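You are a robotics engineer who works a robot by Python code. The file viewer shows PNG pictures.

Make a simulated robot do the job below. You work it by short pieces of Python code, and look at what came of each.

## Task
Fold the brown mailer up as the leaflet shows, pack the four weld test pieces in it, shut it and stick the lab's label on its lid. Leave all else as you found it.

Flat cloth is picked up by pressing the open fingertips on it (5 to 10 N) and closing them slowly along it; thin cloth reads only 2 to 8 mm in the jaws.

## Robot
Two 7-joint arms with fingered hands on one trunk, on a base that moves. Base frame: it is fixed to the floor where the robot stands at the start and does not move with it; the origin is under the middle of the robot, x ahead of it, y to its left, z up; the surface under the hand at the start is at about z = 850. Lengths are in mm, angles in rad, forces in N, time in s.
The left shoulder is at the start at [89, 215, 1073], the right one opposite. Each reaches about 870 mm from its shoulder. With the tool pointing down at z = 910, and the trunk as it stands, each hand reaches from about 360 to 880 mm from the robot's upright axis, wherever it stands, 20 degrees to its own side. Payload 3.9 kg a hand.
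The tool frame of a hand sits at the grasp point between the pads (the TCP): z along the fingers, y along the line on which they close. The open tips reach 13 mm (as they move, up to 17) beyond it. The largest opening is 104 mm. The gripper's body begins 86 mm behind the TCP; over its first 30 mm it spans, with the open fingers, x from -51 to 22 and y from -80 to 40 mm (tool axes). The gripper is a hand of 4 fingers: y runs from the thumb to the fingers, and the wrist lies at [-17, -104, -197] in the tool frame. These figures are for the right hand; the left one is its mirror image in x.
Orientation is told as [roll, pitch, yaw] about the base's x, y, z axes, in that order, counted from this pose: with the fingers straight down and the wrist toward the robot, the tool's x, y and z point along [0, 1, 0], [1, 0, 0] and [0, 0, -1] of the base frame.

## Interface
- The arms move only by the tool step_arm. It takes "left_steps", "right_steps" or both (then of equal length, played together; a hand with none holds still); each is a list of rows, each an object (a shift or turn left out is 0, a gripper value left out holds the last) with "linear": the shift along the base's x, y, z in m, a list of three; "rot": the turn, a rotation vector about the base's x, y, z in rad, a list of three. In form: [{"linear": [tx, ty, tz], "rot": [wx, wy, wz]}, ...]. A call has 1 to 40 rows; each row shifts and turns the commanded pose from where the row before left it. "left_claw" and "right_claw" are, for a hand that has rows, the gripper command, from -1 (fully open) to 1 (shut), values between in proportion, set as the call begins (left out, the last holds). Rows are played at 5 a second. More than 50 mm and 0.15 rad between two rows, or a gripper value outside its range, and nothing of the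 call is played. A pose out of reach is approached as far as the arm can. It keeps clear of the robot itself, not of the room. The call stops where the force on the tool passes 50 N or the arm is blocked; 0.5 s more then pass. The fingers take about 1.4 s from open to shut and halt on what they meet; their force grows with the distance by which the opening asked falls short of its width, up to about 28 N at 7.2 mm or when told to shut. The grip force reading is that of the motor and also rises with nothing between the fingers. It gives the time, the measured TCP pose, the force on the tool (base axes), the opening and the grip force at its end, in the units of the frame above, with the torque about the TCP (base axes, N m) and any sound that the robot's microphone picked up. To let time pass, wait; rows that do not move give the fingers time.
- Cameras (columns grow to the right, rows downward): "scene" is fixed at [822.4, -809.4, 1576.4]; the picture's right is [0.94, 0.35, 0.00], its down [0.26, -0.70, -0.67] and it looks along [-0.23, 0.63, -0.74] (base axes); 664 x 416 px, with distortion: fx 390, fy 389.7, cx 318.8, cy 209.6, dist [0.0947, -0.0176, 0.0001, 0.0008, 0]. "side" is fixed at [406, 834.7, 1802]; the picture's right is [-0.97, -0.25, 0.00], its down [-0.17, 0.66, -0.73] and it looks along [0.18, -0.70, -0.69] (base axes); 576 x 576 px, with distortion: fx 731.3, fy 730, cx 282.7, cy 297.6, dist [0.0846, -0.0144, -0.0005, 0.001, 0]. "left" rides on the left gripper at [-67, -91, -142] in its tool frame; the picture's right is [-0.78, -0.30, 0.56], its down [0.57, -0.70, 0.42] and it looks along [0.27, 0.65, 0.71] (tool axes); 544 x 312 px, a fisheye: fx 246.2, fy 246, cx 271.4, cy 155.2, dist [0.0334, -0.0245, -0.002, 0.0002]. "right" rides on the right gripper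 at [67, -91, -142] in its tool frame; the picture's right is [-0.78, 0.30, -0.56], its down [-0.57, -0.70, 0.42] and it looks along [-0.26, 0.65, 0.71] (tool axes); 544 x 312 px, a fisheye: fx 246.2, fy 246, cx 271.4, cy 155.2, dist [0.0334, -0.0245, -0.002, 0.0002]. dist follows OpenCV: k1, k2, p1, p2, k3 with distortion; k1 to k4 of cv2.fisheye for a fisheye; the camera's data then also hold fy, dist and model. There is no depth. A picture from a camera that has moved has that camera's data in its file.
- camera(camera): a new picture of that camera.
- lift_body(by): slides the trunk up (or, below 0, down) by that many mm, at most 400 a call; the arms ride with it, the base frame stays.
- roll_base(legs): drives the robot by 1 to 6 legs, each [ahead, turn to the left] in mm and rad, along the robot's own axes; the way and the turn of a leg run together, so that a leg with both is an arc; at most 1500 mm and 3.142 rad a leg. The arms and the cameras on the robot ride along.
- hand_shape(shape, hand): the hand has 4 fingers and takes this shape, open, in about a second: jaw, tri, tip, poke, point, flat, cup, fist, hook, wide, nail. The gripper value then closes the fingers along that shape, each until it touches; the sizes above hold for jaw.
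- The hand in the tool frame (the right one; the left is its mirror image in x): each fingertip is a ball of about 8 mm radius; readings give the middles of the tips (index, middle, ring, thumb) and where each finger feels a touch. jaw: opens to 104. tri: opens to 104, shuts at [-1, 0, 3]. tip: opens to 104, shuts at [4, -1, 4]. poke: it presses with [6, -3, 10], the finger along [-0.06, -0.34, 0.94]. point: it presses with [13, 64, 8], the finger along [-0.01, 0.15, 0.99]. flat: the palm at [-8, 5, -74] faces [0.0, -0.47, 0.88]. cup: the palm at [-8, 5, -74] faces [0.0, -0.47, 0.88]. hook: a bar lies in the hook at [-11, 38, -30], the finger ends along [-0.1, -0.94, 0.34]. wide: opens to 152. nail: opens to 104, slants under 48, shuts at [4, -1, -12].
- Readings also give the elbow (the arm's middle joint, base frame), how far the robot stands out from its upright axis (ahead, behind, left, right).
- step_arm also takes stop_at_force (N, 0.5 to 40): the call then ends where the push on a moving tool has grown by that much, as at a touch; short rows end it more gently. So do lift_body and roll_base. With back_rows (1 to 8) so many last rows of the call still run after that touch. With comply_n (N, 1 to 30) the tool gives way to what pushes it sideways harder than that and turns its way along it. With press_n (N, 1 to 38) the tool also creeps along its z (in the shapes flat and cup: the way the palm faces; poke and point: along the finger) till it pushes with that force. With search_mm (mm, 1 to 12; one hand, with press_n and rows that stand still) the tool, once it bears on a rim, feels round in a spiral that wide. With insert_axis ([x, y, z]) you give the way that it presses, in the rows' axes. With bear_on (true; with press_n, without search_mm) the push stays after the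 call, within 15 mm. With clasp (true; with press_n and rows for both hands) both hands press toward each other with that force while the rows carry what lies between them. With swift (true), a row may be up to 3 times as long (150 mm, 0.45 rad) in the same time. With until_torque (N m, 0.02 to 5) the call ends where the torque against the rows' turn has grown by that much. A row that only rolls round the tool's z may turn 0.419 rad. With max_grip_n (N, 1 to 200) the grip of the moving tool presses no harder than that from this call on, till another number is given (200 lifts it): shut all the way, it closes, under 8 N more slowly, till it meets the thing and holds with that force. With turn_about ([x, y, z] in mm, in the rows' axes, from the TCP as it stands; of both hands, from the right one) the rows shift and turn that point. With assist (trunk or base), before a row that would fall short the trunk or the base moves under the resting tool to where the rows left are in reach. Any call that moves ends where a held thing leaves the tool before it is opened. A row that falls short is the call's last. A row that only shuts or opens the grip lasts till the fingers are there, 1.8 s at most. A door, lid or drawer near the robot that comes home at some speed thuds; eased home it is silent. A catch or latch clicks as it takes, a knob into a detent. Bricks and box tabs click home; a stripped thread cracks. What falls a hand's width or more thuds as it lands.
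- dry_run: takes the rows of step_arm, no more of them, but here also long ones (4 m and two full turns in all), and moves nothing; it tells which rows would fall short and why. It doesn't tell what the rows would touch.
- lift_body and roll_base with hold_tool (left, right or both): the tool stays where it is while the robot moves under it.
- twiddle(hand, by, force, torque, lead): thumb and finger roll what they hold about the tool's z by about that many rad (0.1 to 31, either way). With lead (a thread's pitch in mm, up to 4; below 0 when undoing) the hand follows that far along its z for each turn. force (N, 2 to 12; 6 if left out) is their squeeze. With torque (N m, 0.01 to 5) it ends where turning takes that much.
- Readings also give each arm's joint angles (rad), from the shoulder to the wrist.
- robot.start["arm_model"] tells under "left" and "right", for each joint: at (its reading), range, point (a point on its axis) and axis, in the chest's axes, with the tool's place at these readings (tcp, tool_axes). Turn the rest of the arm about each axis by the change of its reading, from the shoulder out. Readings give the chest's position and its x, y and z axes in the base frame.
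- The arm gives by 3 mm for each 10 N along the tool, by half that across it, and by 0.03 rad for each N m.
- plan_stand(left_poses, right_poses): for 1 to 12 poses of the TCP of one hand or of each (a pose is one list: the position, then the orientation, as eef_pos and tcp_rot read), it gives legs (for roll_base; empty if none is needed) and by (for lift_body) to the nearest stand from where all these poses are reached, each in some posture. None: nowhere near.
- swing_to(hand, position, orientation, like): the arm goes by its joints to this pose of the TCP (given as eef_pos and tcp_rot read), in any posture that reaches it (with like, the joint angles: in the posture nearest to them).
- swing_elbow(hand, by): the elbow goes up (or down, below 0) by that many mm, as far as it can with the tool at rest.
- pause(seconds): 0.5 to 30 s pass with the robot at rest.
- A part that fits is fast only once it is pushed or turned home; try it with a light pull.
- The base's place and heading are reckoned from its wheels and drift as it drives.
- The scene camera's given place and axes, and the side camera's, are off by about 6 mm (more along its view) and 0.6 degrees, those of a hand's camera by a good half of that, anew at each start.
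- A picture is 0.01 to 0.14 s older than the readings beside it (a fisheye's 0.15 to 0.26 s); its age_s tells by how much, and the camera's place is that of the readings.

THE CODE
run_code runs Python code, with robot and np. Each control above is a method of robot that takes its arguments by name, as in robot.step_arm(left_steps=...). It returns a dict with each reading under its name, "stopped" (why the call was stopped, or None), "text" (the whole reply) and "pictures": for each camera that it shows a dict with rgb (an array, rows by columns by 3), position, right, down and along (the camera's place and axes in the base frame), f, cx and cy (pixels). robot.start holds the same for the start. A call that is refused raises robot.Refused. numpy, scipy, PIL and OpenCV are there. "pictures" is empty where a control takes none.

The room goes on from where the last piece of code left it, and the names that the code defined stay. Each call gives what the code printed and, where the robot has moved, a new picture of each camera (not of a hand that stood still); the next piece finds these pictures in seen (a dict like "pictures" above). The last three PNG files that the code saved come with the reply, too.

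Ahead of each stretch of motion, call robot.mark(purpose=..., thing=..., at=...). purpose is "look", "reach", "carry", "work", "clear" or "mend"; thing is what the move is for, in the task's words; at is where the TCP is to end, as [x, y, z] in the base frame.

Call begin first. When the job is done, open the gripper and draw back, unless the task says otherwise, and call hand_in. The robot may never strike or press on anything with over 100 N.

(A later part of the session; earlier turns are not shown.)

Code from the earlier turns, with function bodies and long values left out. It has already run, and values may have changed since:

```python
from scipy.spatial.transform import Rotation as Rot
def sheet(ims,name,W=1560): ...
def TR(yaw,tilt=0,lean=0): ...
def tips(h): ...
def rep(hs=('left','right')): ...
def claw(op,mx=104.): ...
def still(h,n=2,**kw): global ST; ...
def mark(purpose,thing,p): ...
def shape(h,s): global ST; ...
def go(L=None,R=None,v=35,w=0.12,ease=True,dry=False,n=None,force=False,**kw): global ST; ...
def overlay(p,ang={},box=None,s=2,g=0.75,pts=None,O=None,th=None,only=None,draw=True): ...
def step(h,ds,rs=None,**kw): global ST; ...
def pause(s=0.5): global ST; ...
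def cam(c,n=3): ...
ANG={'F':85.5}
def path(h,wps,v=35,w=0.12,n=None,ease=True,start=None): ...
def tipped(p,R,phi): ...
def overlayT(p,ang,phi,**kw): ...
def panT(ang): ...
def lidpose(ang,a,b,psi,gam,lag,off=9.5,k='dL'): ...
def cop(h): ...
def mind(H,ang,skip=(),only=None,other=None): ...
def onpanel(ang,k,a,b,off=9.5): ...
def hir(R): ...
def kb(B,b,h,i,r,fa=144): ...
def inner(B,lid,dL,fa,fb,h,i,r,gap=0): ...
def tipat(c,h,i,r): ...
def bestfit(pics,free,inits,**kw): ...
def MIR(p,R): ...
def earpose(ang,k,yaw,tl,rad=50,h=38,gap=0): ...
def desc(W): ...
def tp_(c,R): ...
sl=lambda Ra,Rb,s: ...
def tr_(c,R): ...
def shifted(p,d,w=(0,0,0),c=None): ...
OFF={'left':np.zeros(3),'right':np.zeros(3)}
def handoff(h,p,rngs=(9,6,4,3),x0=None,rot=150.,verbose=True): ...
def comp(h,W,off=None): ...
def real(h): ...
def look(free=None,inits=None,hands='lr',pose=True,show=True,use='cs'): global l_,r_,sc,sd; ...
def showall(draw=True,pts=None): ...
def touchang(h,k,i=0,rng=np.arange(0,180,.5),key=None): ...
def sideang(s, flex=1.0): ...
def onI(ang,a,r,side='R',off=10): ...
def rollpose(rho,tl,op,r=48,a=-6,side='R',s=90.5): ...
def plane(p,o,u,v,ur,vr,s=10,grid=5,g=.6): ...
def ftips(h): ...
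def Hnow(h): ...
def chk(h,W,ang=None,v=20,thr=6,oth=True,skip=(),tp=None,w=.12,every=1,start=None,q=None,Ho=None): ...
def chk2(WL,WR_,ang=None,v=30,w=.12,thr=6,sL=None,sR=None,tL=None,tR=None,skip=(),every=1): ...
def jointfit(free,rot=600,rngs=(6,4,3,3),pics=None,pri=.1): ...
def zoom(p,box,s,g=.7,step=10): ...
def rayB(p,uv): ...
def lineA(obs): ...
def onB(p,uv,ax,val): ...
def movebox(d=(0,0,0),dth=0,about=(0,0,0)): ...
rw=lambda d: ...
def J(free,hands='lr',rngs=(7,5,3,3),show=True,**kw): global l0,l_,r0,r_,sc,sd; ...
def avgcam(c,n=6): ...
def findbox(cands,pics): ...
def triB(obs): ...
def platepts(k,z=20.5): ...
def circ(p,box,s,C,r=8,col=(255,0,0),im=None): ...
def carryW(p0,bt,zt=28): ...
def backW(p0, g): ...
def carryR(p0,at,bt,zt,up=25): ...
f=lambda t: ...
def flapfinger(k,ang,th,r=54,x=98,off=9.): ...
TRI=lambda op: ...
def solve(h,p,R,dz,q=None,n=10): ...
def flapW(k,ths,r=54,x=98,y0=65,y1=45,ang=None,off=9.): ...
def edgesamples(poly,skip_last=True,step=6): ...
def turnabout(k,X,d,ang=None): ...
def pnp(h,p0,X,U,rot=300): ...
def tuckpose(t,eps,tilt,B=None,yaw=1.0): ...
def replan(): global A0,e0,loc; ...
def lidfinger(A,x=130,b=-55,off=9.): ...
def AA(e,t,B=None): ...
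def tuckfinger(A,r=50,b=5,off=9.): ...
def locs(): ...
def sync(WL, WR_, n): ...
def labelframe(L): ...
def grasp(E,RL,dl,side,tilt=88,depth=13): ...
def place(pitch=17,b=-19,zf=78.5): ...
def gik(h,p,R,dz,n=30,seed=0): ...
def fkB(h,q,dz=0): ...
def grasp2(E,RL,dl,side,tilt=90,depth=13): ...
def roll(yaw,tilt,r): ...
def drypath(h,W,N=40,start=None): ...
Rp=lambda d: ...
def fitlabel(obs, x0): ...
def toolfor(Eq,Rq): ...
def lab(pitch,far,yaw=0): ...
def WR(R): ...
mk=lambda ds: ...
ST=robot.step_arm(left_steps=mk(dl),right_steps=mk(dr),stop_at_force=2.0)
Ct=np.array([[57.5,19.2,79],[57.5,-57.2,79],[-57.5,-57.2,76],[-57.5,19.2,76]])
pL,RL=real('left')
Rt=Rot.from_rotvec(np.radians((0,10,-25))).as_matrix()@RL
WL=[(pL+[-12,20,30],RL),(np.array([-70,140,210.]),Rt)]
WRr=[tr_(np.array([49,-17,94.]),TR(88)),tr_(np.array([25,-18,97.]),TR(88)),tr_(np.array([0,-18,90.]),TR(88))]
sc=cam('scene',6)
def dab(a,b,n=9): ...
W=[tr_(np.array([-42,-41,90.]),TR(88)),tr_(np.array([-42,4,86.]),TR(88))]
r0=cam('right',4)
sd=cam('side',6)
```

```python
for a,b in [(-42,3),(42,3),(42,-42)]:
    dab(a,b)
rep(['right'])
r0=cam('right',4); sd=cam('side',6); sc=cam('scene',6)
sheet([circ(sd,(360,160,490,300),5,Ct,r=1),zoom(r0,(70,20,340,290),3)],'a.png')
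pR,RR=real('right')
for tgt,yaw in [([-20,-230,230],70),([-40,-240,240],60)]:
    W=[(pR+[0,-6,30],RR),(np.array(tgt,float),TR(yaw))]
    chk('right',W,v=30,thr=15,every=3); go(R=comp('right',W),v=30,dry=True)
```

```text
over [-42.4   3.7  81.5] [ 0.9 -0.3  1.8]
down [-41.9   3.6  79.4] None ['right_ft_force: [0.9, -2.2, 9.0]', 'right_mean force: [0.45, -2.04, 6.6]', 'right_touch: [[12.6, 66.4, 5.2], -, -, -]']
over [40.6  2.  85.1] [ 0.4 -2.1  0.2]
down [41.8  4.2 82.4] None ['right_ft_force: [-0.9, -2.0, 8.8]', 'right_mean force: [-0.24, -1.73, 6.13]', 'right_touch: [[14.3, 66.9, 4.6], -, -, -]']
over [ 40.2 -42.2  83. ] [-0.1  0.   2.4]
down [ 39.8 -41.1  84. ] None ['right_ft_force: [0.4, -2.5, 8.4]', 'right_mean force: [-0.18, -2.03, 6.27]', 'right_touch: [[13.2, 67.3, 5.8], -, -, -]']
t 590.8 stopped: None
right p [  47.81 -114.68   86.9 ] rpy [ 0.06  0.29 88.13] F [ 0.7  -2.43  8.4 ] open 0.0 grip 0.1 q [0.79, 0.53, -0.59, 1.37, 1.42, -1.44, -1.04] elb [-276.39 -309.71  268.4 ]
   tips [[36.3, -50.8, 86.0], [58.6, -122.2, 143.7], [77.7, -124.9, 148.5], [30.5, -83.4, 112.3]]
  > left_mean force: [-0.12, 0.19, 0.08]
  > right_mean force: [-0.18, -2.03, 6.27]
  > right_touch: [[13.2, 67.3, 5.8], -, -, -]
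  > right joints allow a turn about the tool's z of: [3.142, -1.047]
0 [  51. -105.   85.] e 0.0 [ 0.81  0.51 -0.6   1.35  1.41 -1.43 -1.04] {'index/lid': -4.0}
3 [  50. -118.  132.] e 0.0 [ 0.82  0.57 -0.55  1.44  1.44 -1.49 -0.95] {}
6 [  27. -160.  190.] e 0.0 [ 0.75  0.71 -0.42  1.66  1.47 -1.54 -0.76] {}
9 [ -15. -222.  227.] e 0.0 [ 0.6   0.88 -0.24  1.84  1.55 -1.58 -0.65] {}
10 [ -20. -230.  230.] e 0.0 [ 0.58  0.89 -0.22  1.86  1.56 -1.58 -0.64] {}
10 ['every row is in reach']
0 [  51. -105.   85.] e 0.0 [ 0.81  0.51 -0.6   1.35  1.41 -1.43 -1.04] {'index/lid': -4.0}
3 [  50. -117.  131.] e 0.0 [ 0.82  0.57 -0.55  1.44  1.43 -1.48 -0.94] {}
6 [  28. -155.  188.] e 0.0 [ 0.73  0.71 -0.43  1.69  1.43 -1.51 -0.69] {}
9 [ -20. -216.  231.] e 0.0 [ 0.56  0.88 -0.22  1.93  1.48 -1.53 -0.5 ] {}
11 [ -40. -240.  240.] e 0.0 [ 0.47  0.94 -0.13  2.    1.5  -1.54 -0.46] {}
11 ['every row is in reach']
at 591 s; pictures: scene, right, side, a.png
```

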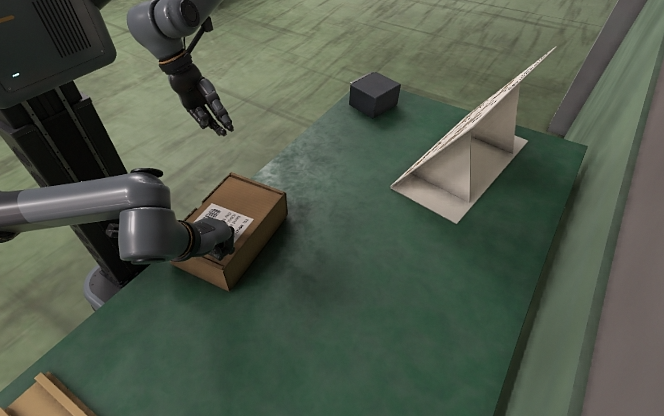

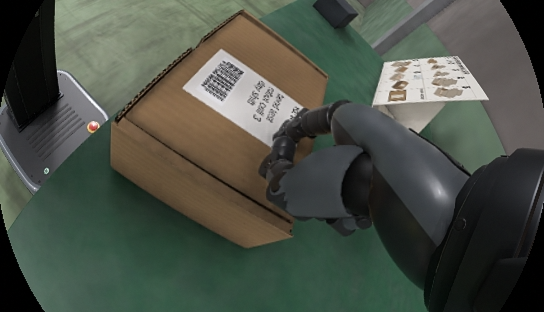

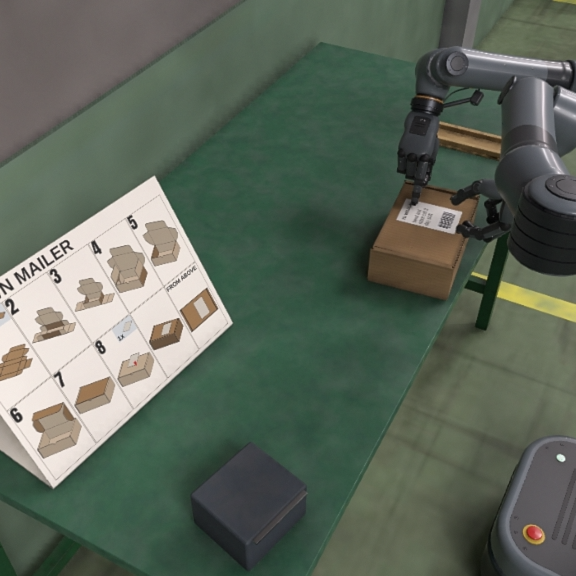

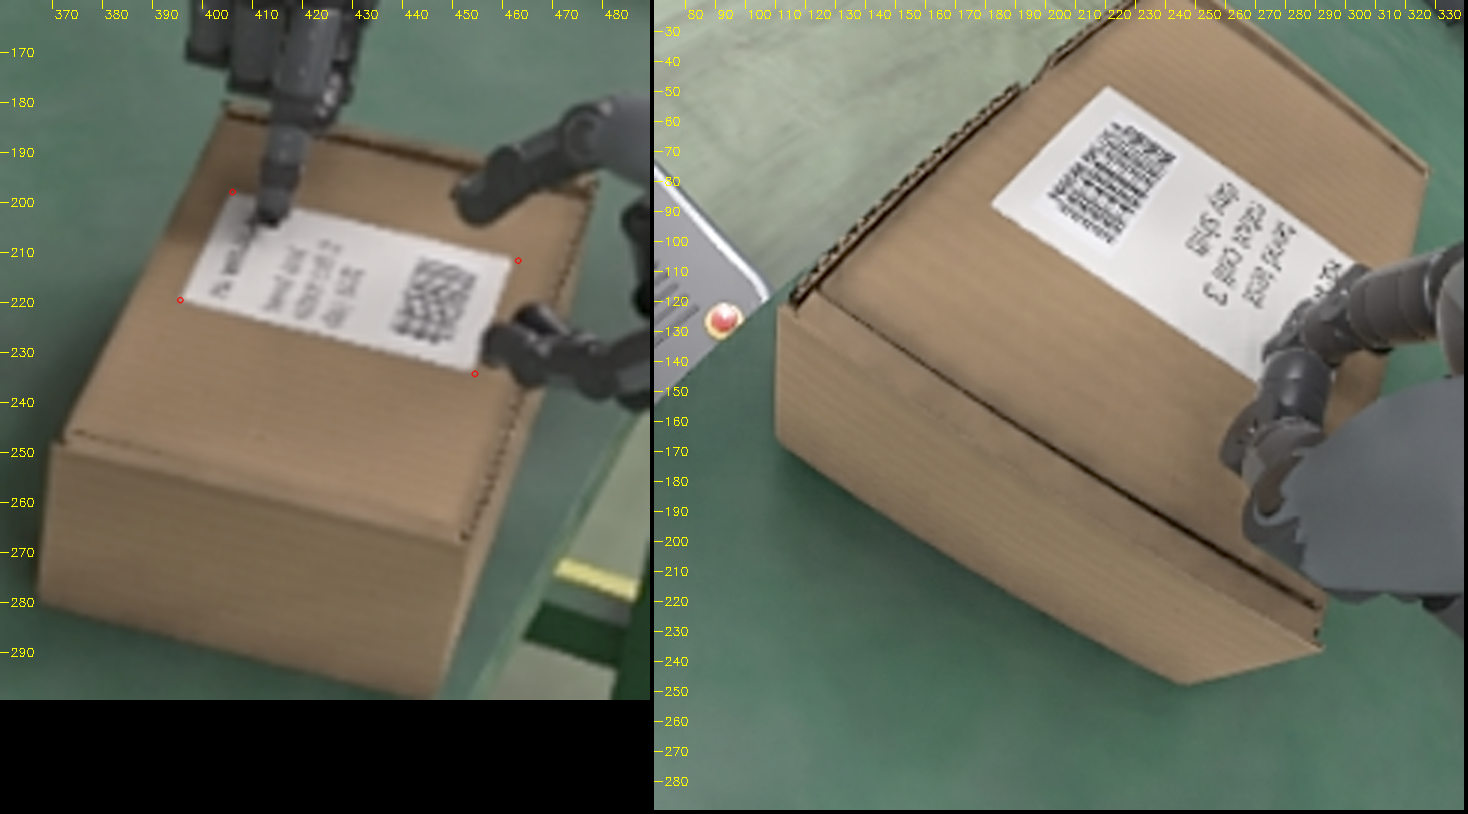

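```python
pR,RR=real('right'); pL,RL=real('left')
W=[(pR+[0,-6,30],RR),(np.array([-30,-235,235.]),TR(65))]
WL=[(pL+[0,35,25],Rot.from_rotvec(np.radians([0,0,-6])).as_matrix()@RL)]
go(L=comp('left',WL),R=comp('right',W),v=30,dry=True)
mark('clear',"the brown mailer",W[-1][0])
go(L=comp('left',WL),R=comp('right',W),v=30,left_claw=-1,right_claw=-1)
shape('right','jaw'); rep()
sd=cam('side',8); sc=cam('scene',8); l0=cam('left',4); r0=cam('right',4)
on=['lid','F','B','SL','SR','TL','TR']
sheet([circ(sd,(355,160,505,310),5,Ct,r=1),circ(sc,(150,160,300,310),5,Ct,r=1)],'a.png')
sheet([overlay(sd,ANG,(355,160,505,310),5,only=on),overlay(sc,ANG,(150,160,300,310),5,only=on)],'b.png')
s0=robot.start['pictures']
sheet([s0['side']['rgb'],sd['rgb'].astype(np.uint8),s0['scene']['rgb'],sc['rgb'].astype(np.uint8)],'c.png',W=1350)
```

```text
10 ['every row is in reach']
t 594.2 stopped: None
left p [-73.23 166.85 236.9 ] rpy [-16.5   54.26 139.93] F [-0.73  0.21  0.  ] open 103.0 grip 0.1 q [1.25, 1.52, -1.16, 2.38, -1.79, 1.36, 0.84] elb [-258.41  496.18  486.7 ]
   tips [[-90.8, 197.3, 190.5], [-100.6, 178.0, 184.5], [-125.3, 153.0, 267.8], [-46.2, 144.6, 284.9]]
right p [ -33.23 -245.84  234.2 ] rpy [-0.06  0.74 65.33] F [ 0.25  0.43 -0.2 ] open 94.4 grip 0.0 q [0.52, 0.94, -0.16, 1.93, 1.55, -1.57, -0.57] elb [-376.33 -413.86  292.4 ]
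   tips [[-19.5, -186.7, 230.1], [-1.0, -202.4, 228.4], [20.0, -213.8, 231.6], [-57.1, -296.5, 233.2]]
at 594 s; pictures: scene, right, left, side, a.png, b.png, c.png
```

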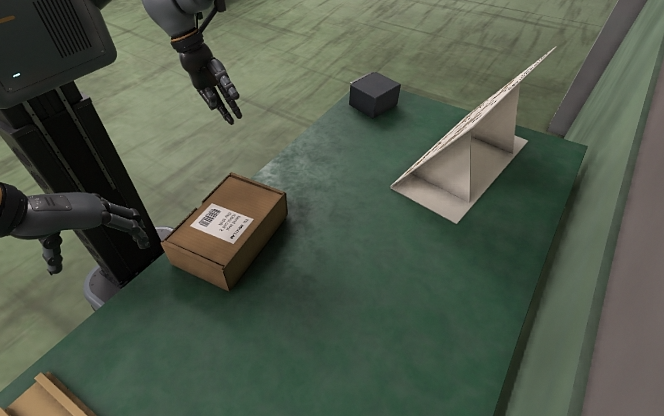

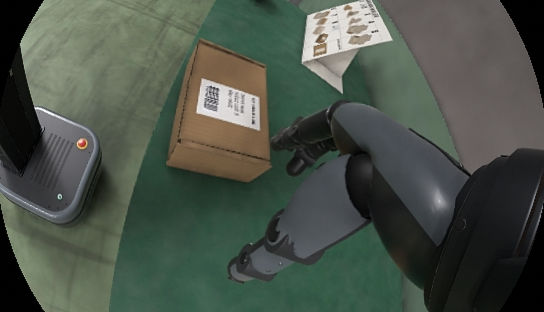

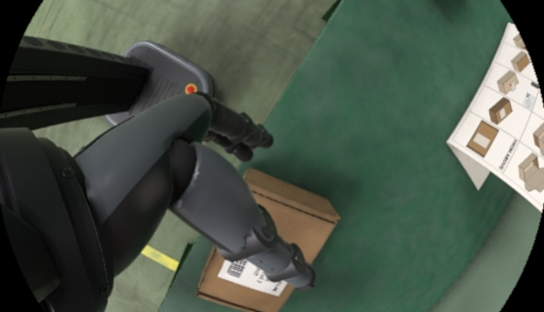

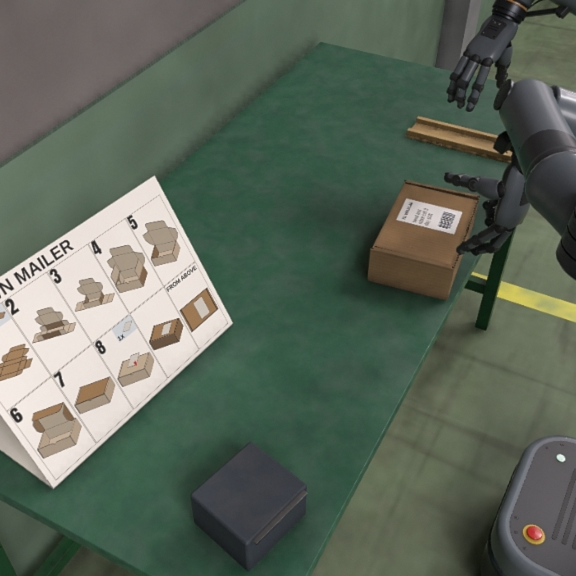

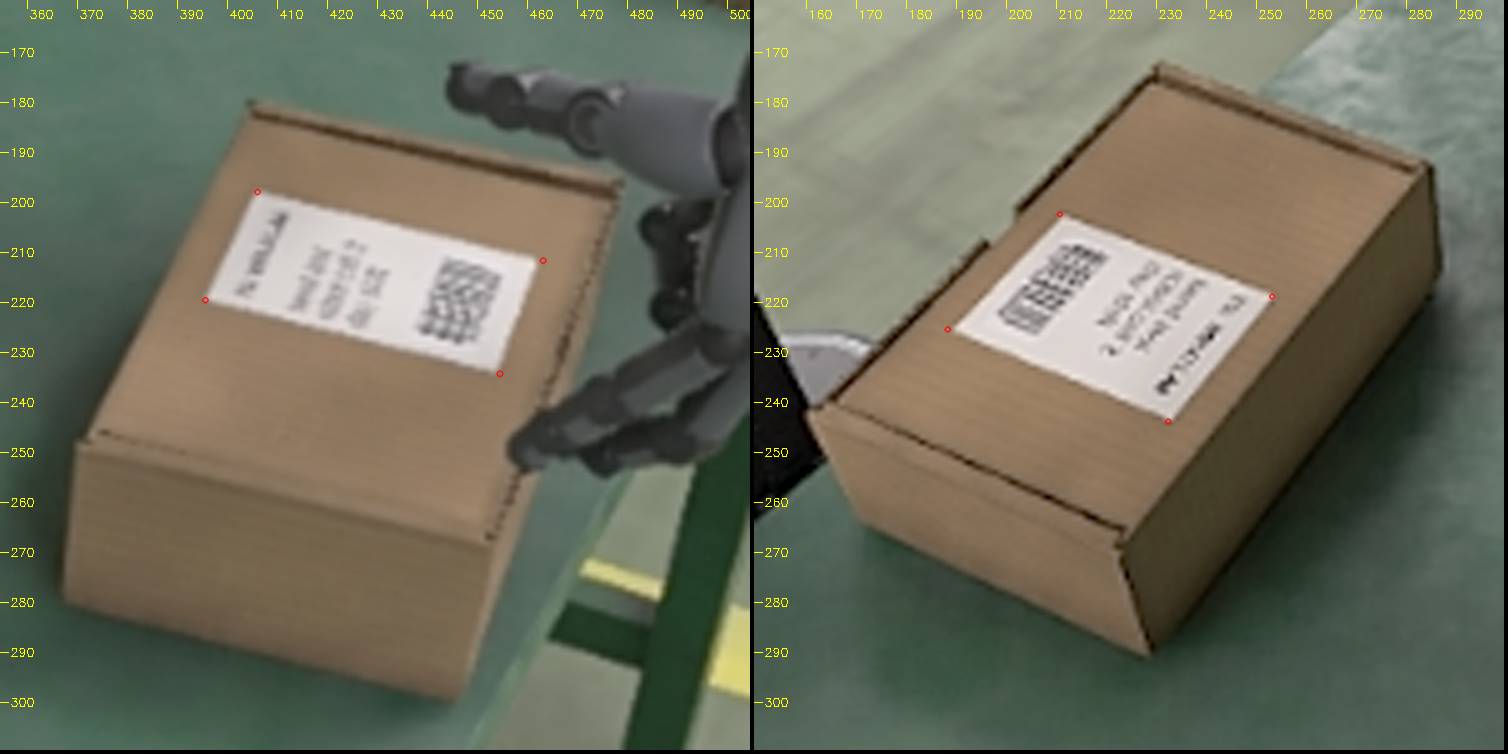

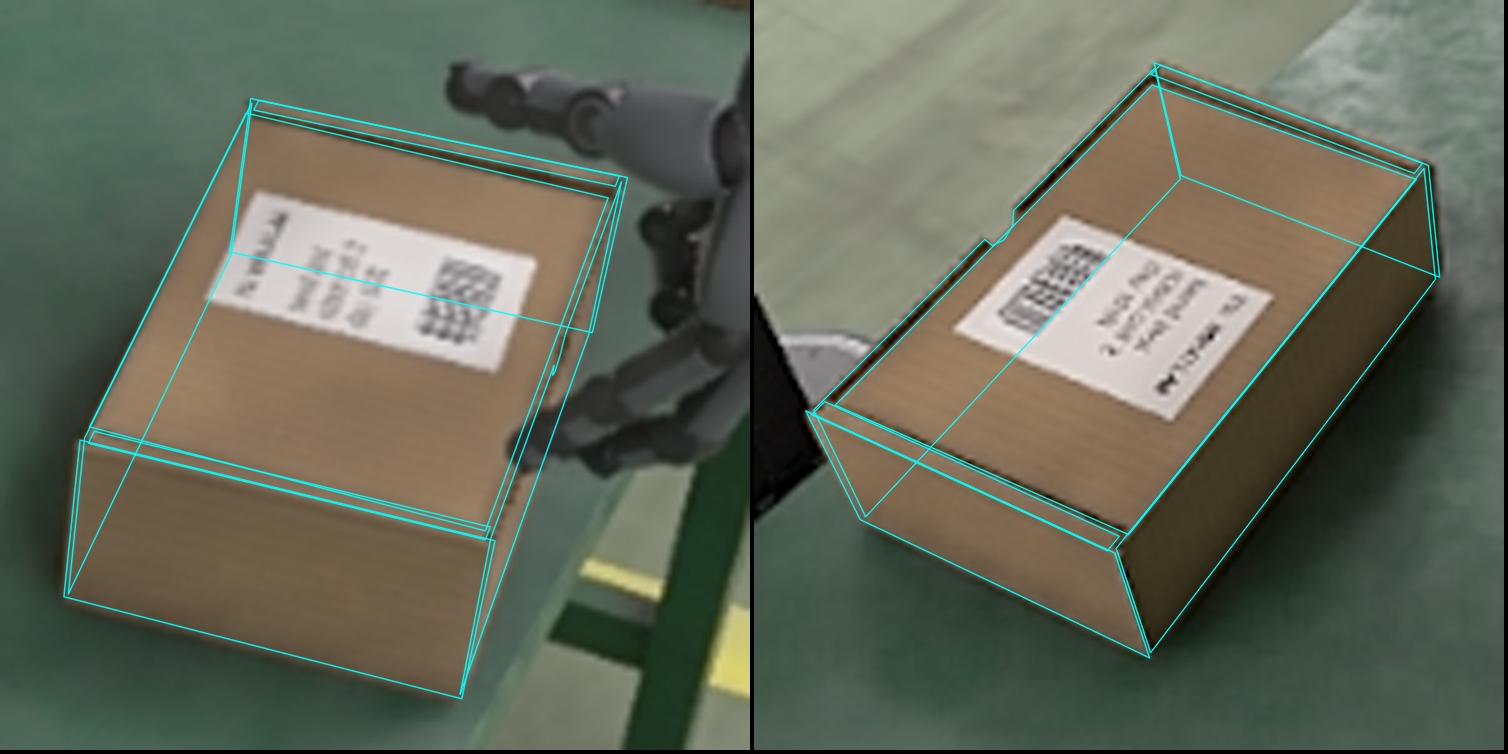

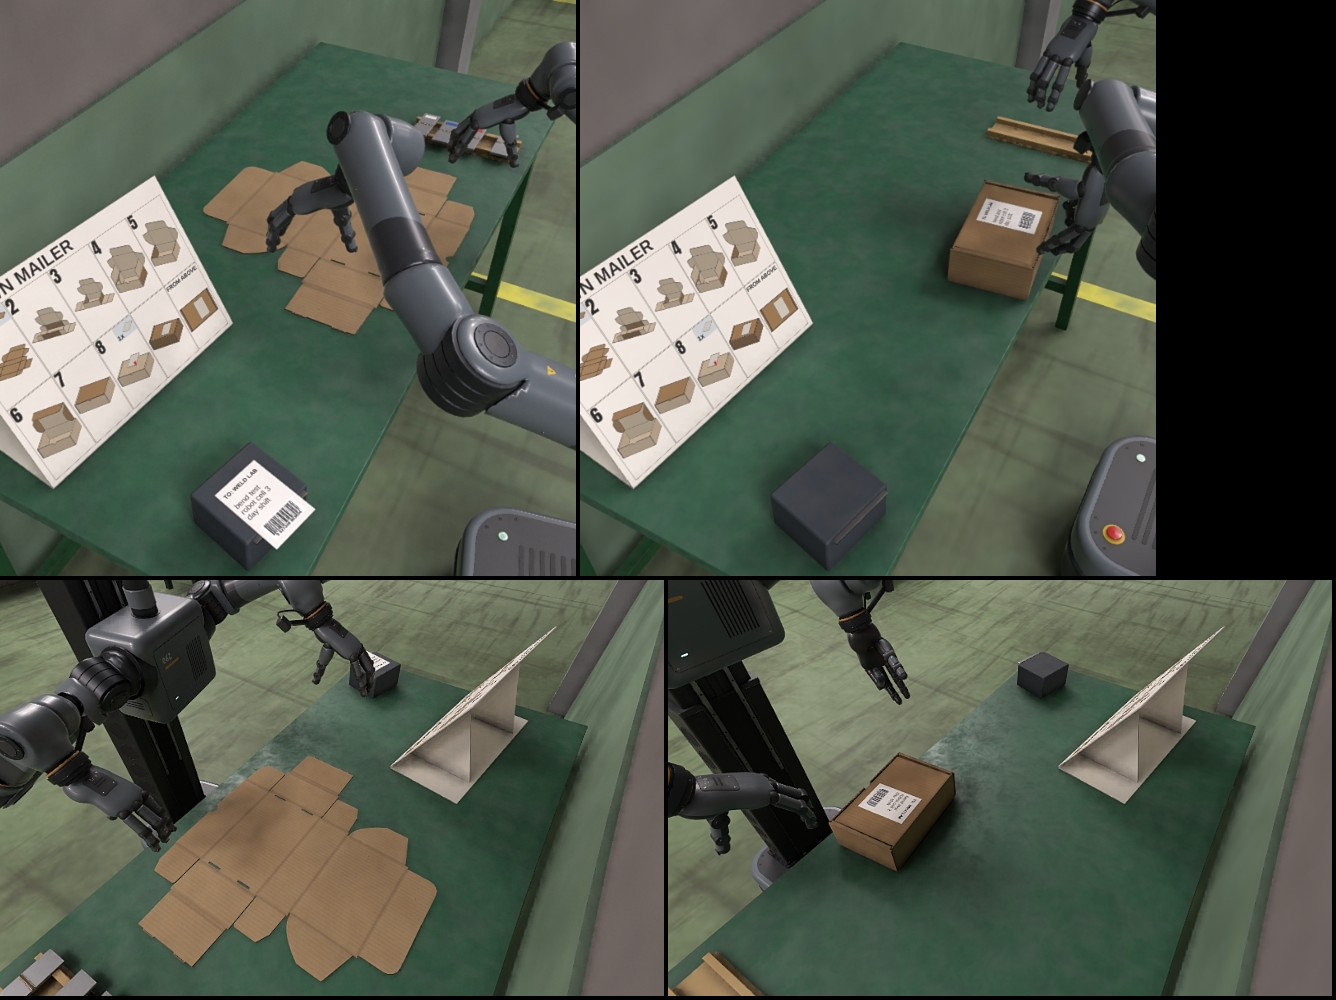

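```python
pause(4); print(ST['text'][-200:])
sd2=cam('side',8); sc2=cam('scene',8); r0=cam('right',6)
sheet([zoom(sd2,(355,160,505,310),4),zoom(sc2,(150,160,300,310),4),zoom(r0,(150,30,290,190),4)],'a.png',W=1800)
sheet([zoom(s0['side'],(395,100,535,180),5),zoom(sd2,(395,100,535,180),5),zoom(s0['scene'],(0,355,120,416),5),zoom(sc2,(0,355,120,416),5)],'b.png',W=1420)
X=[triB([(sd2,u),(sc2,v)])[0] for u,v in [((395.4,219.3),(253.4,218.6)),((405.6,197.6),(233,243.6)),((462,211),(189.3,225.3)),((453.8,233.8),(211,202.3))]]
print(np.round(X,1),np.mean(X,0))
```

```text
eading: [-89.7, -219.3, -0.266]
stands out: [602.0, 242.0, 548.0, 520.0]
chest position: [-90.3, -217.4, 1272.5]
chest axes: [[0.9651, -0.2619, -0.0001], [0.2619, 0.9651, 0.0], [0.0001, -0.0001, 1.0]]
[[ 57.9  19.5  79.7]
 [ 58.5 -56.6  79.8]
 [-55.  -56.6  77.2]
 [-56.2  19.2  76.8]] [  1.29 -18.63  78.4 ]
at 598 s; pictures: scene, side, a.png, b.png
```

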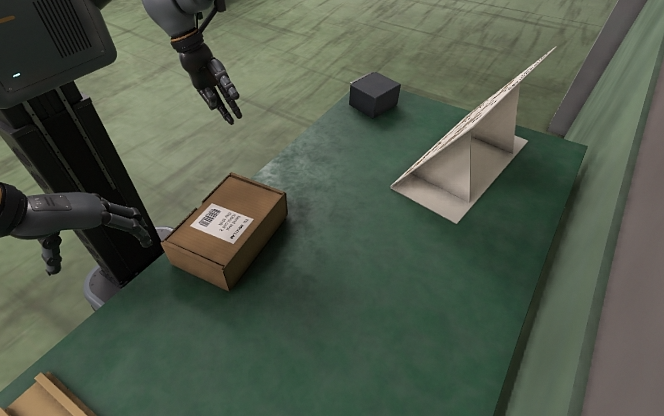

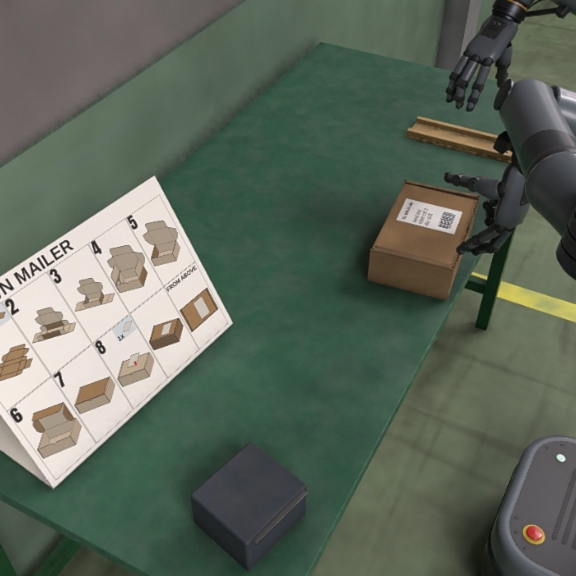

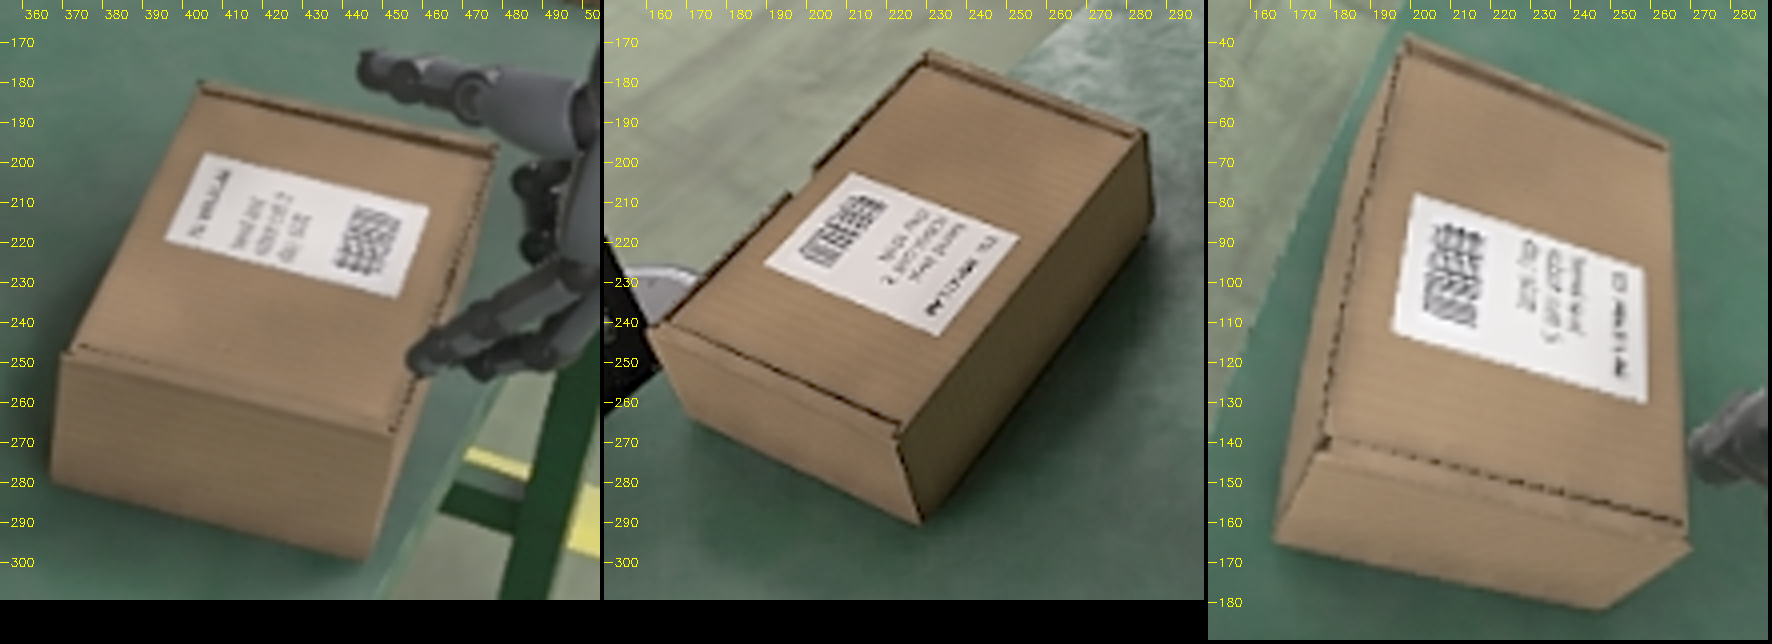

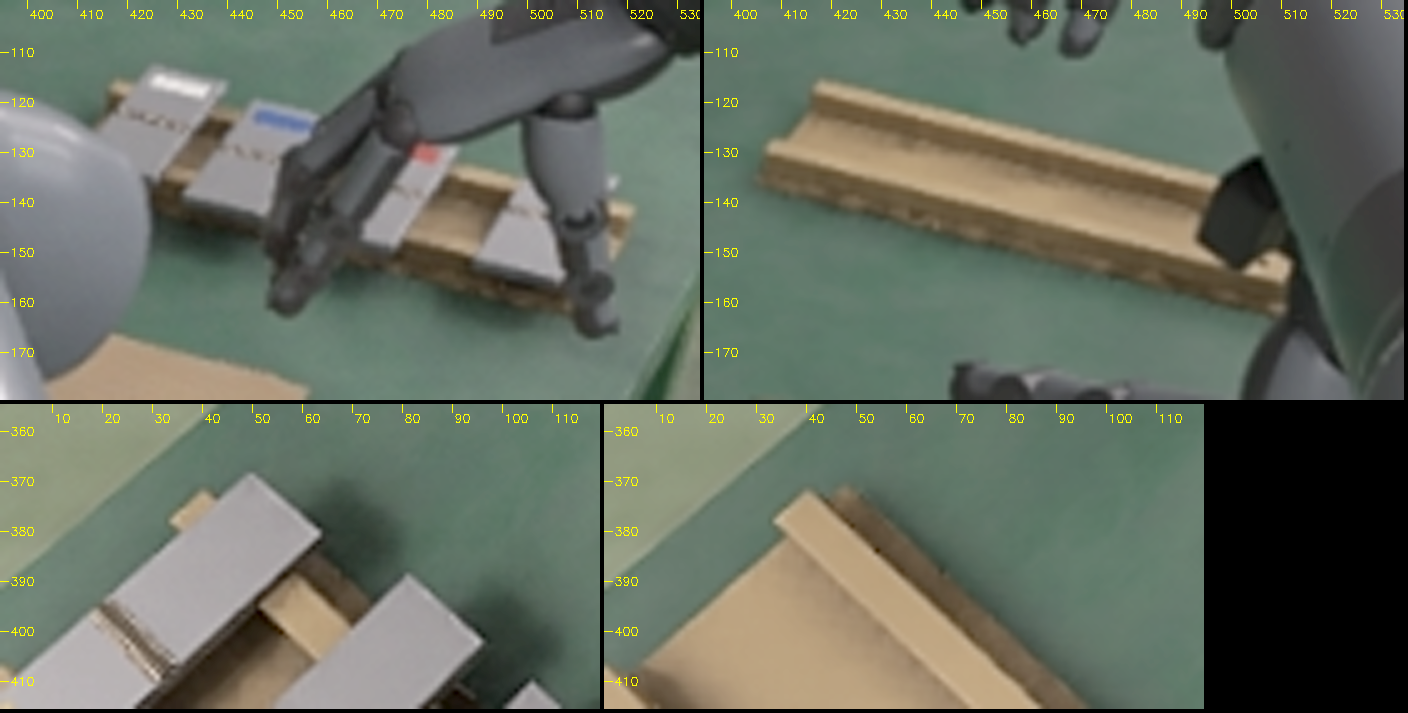

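Request:
hand_in()

```text
Handed in.
```

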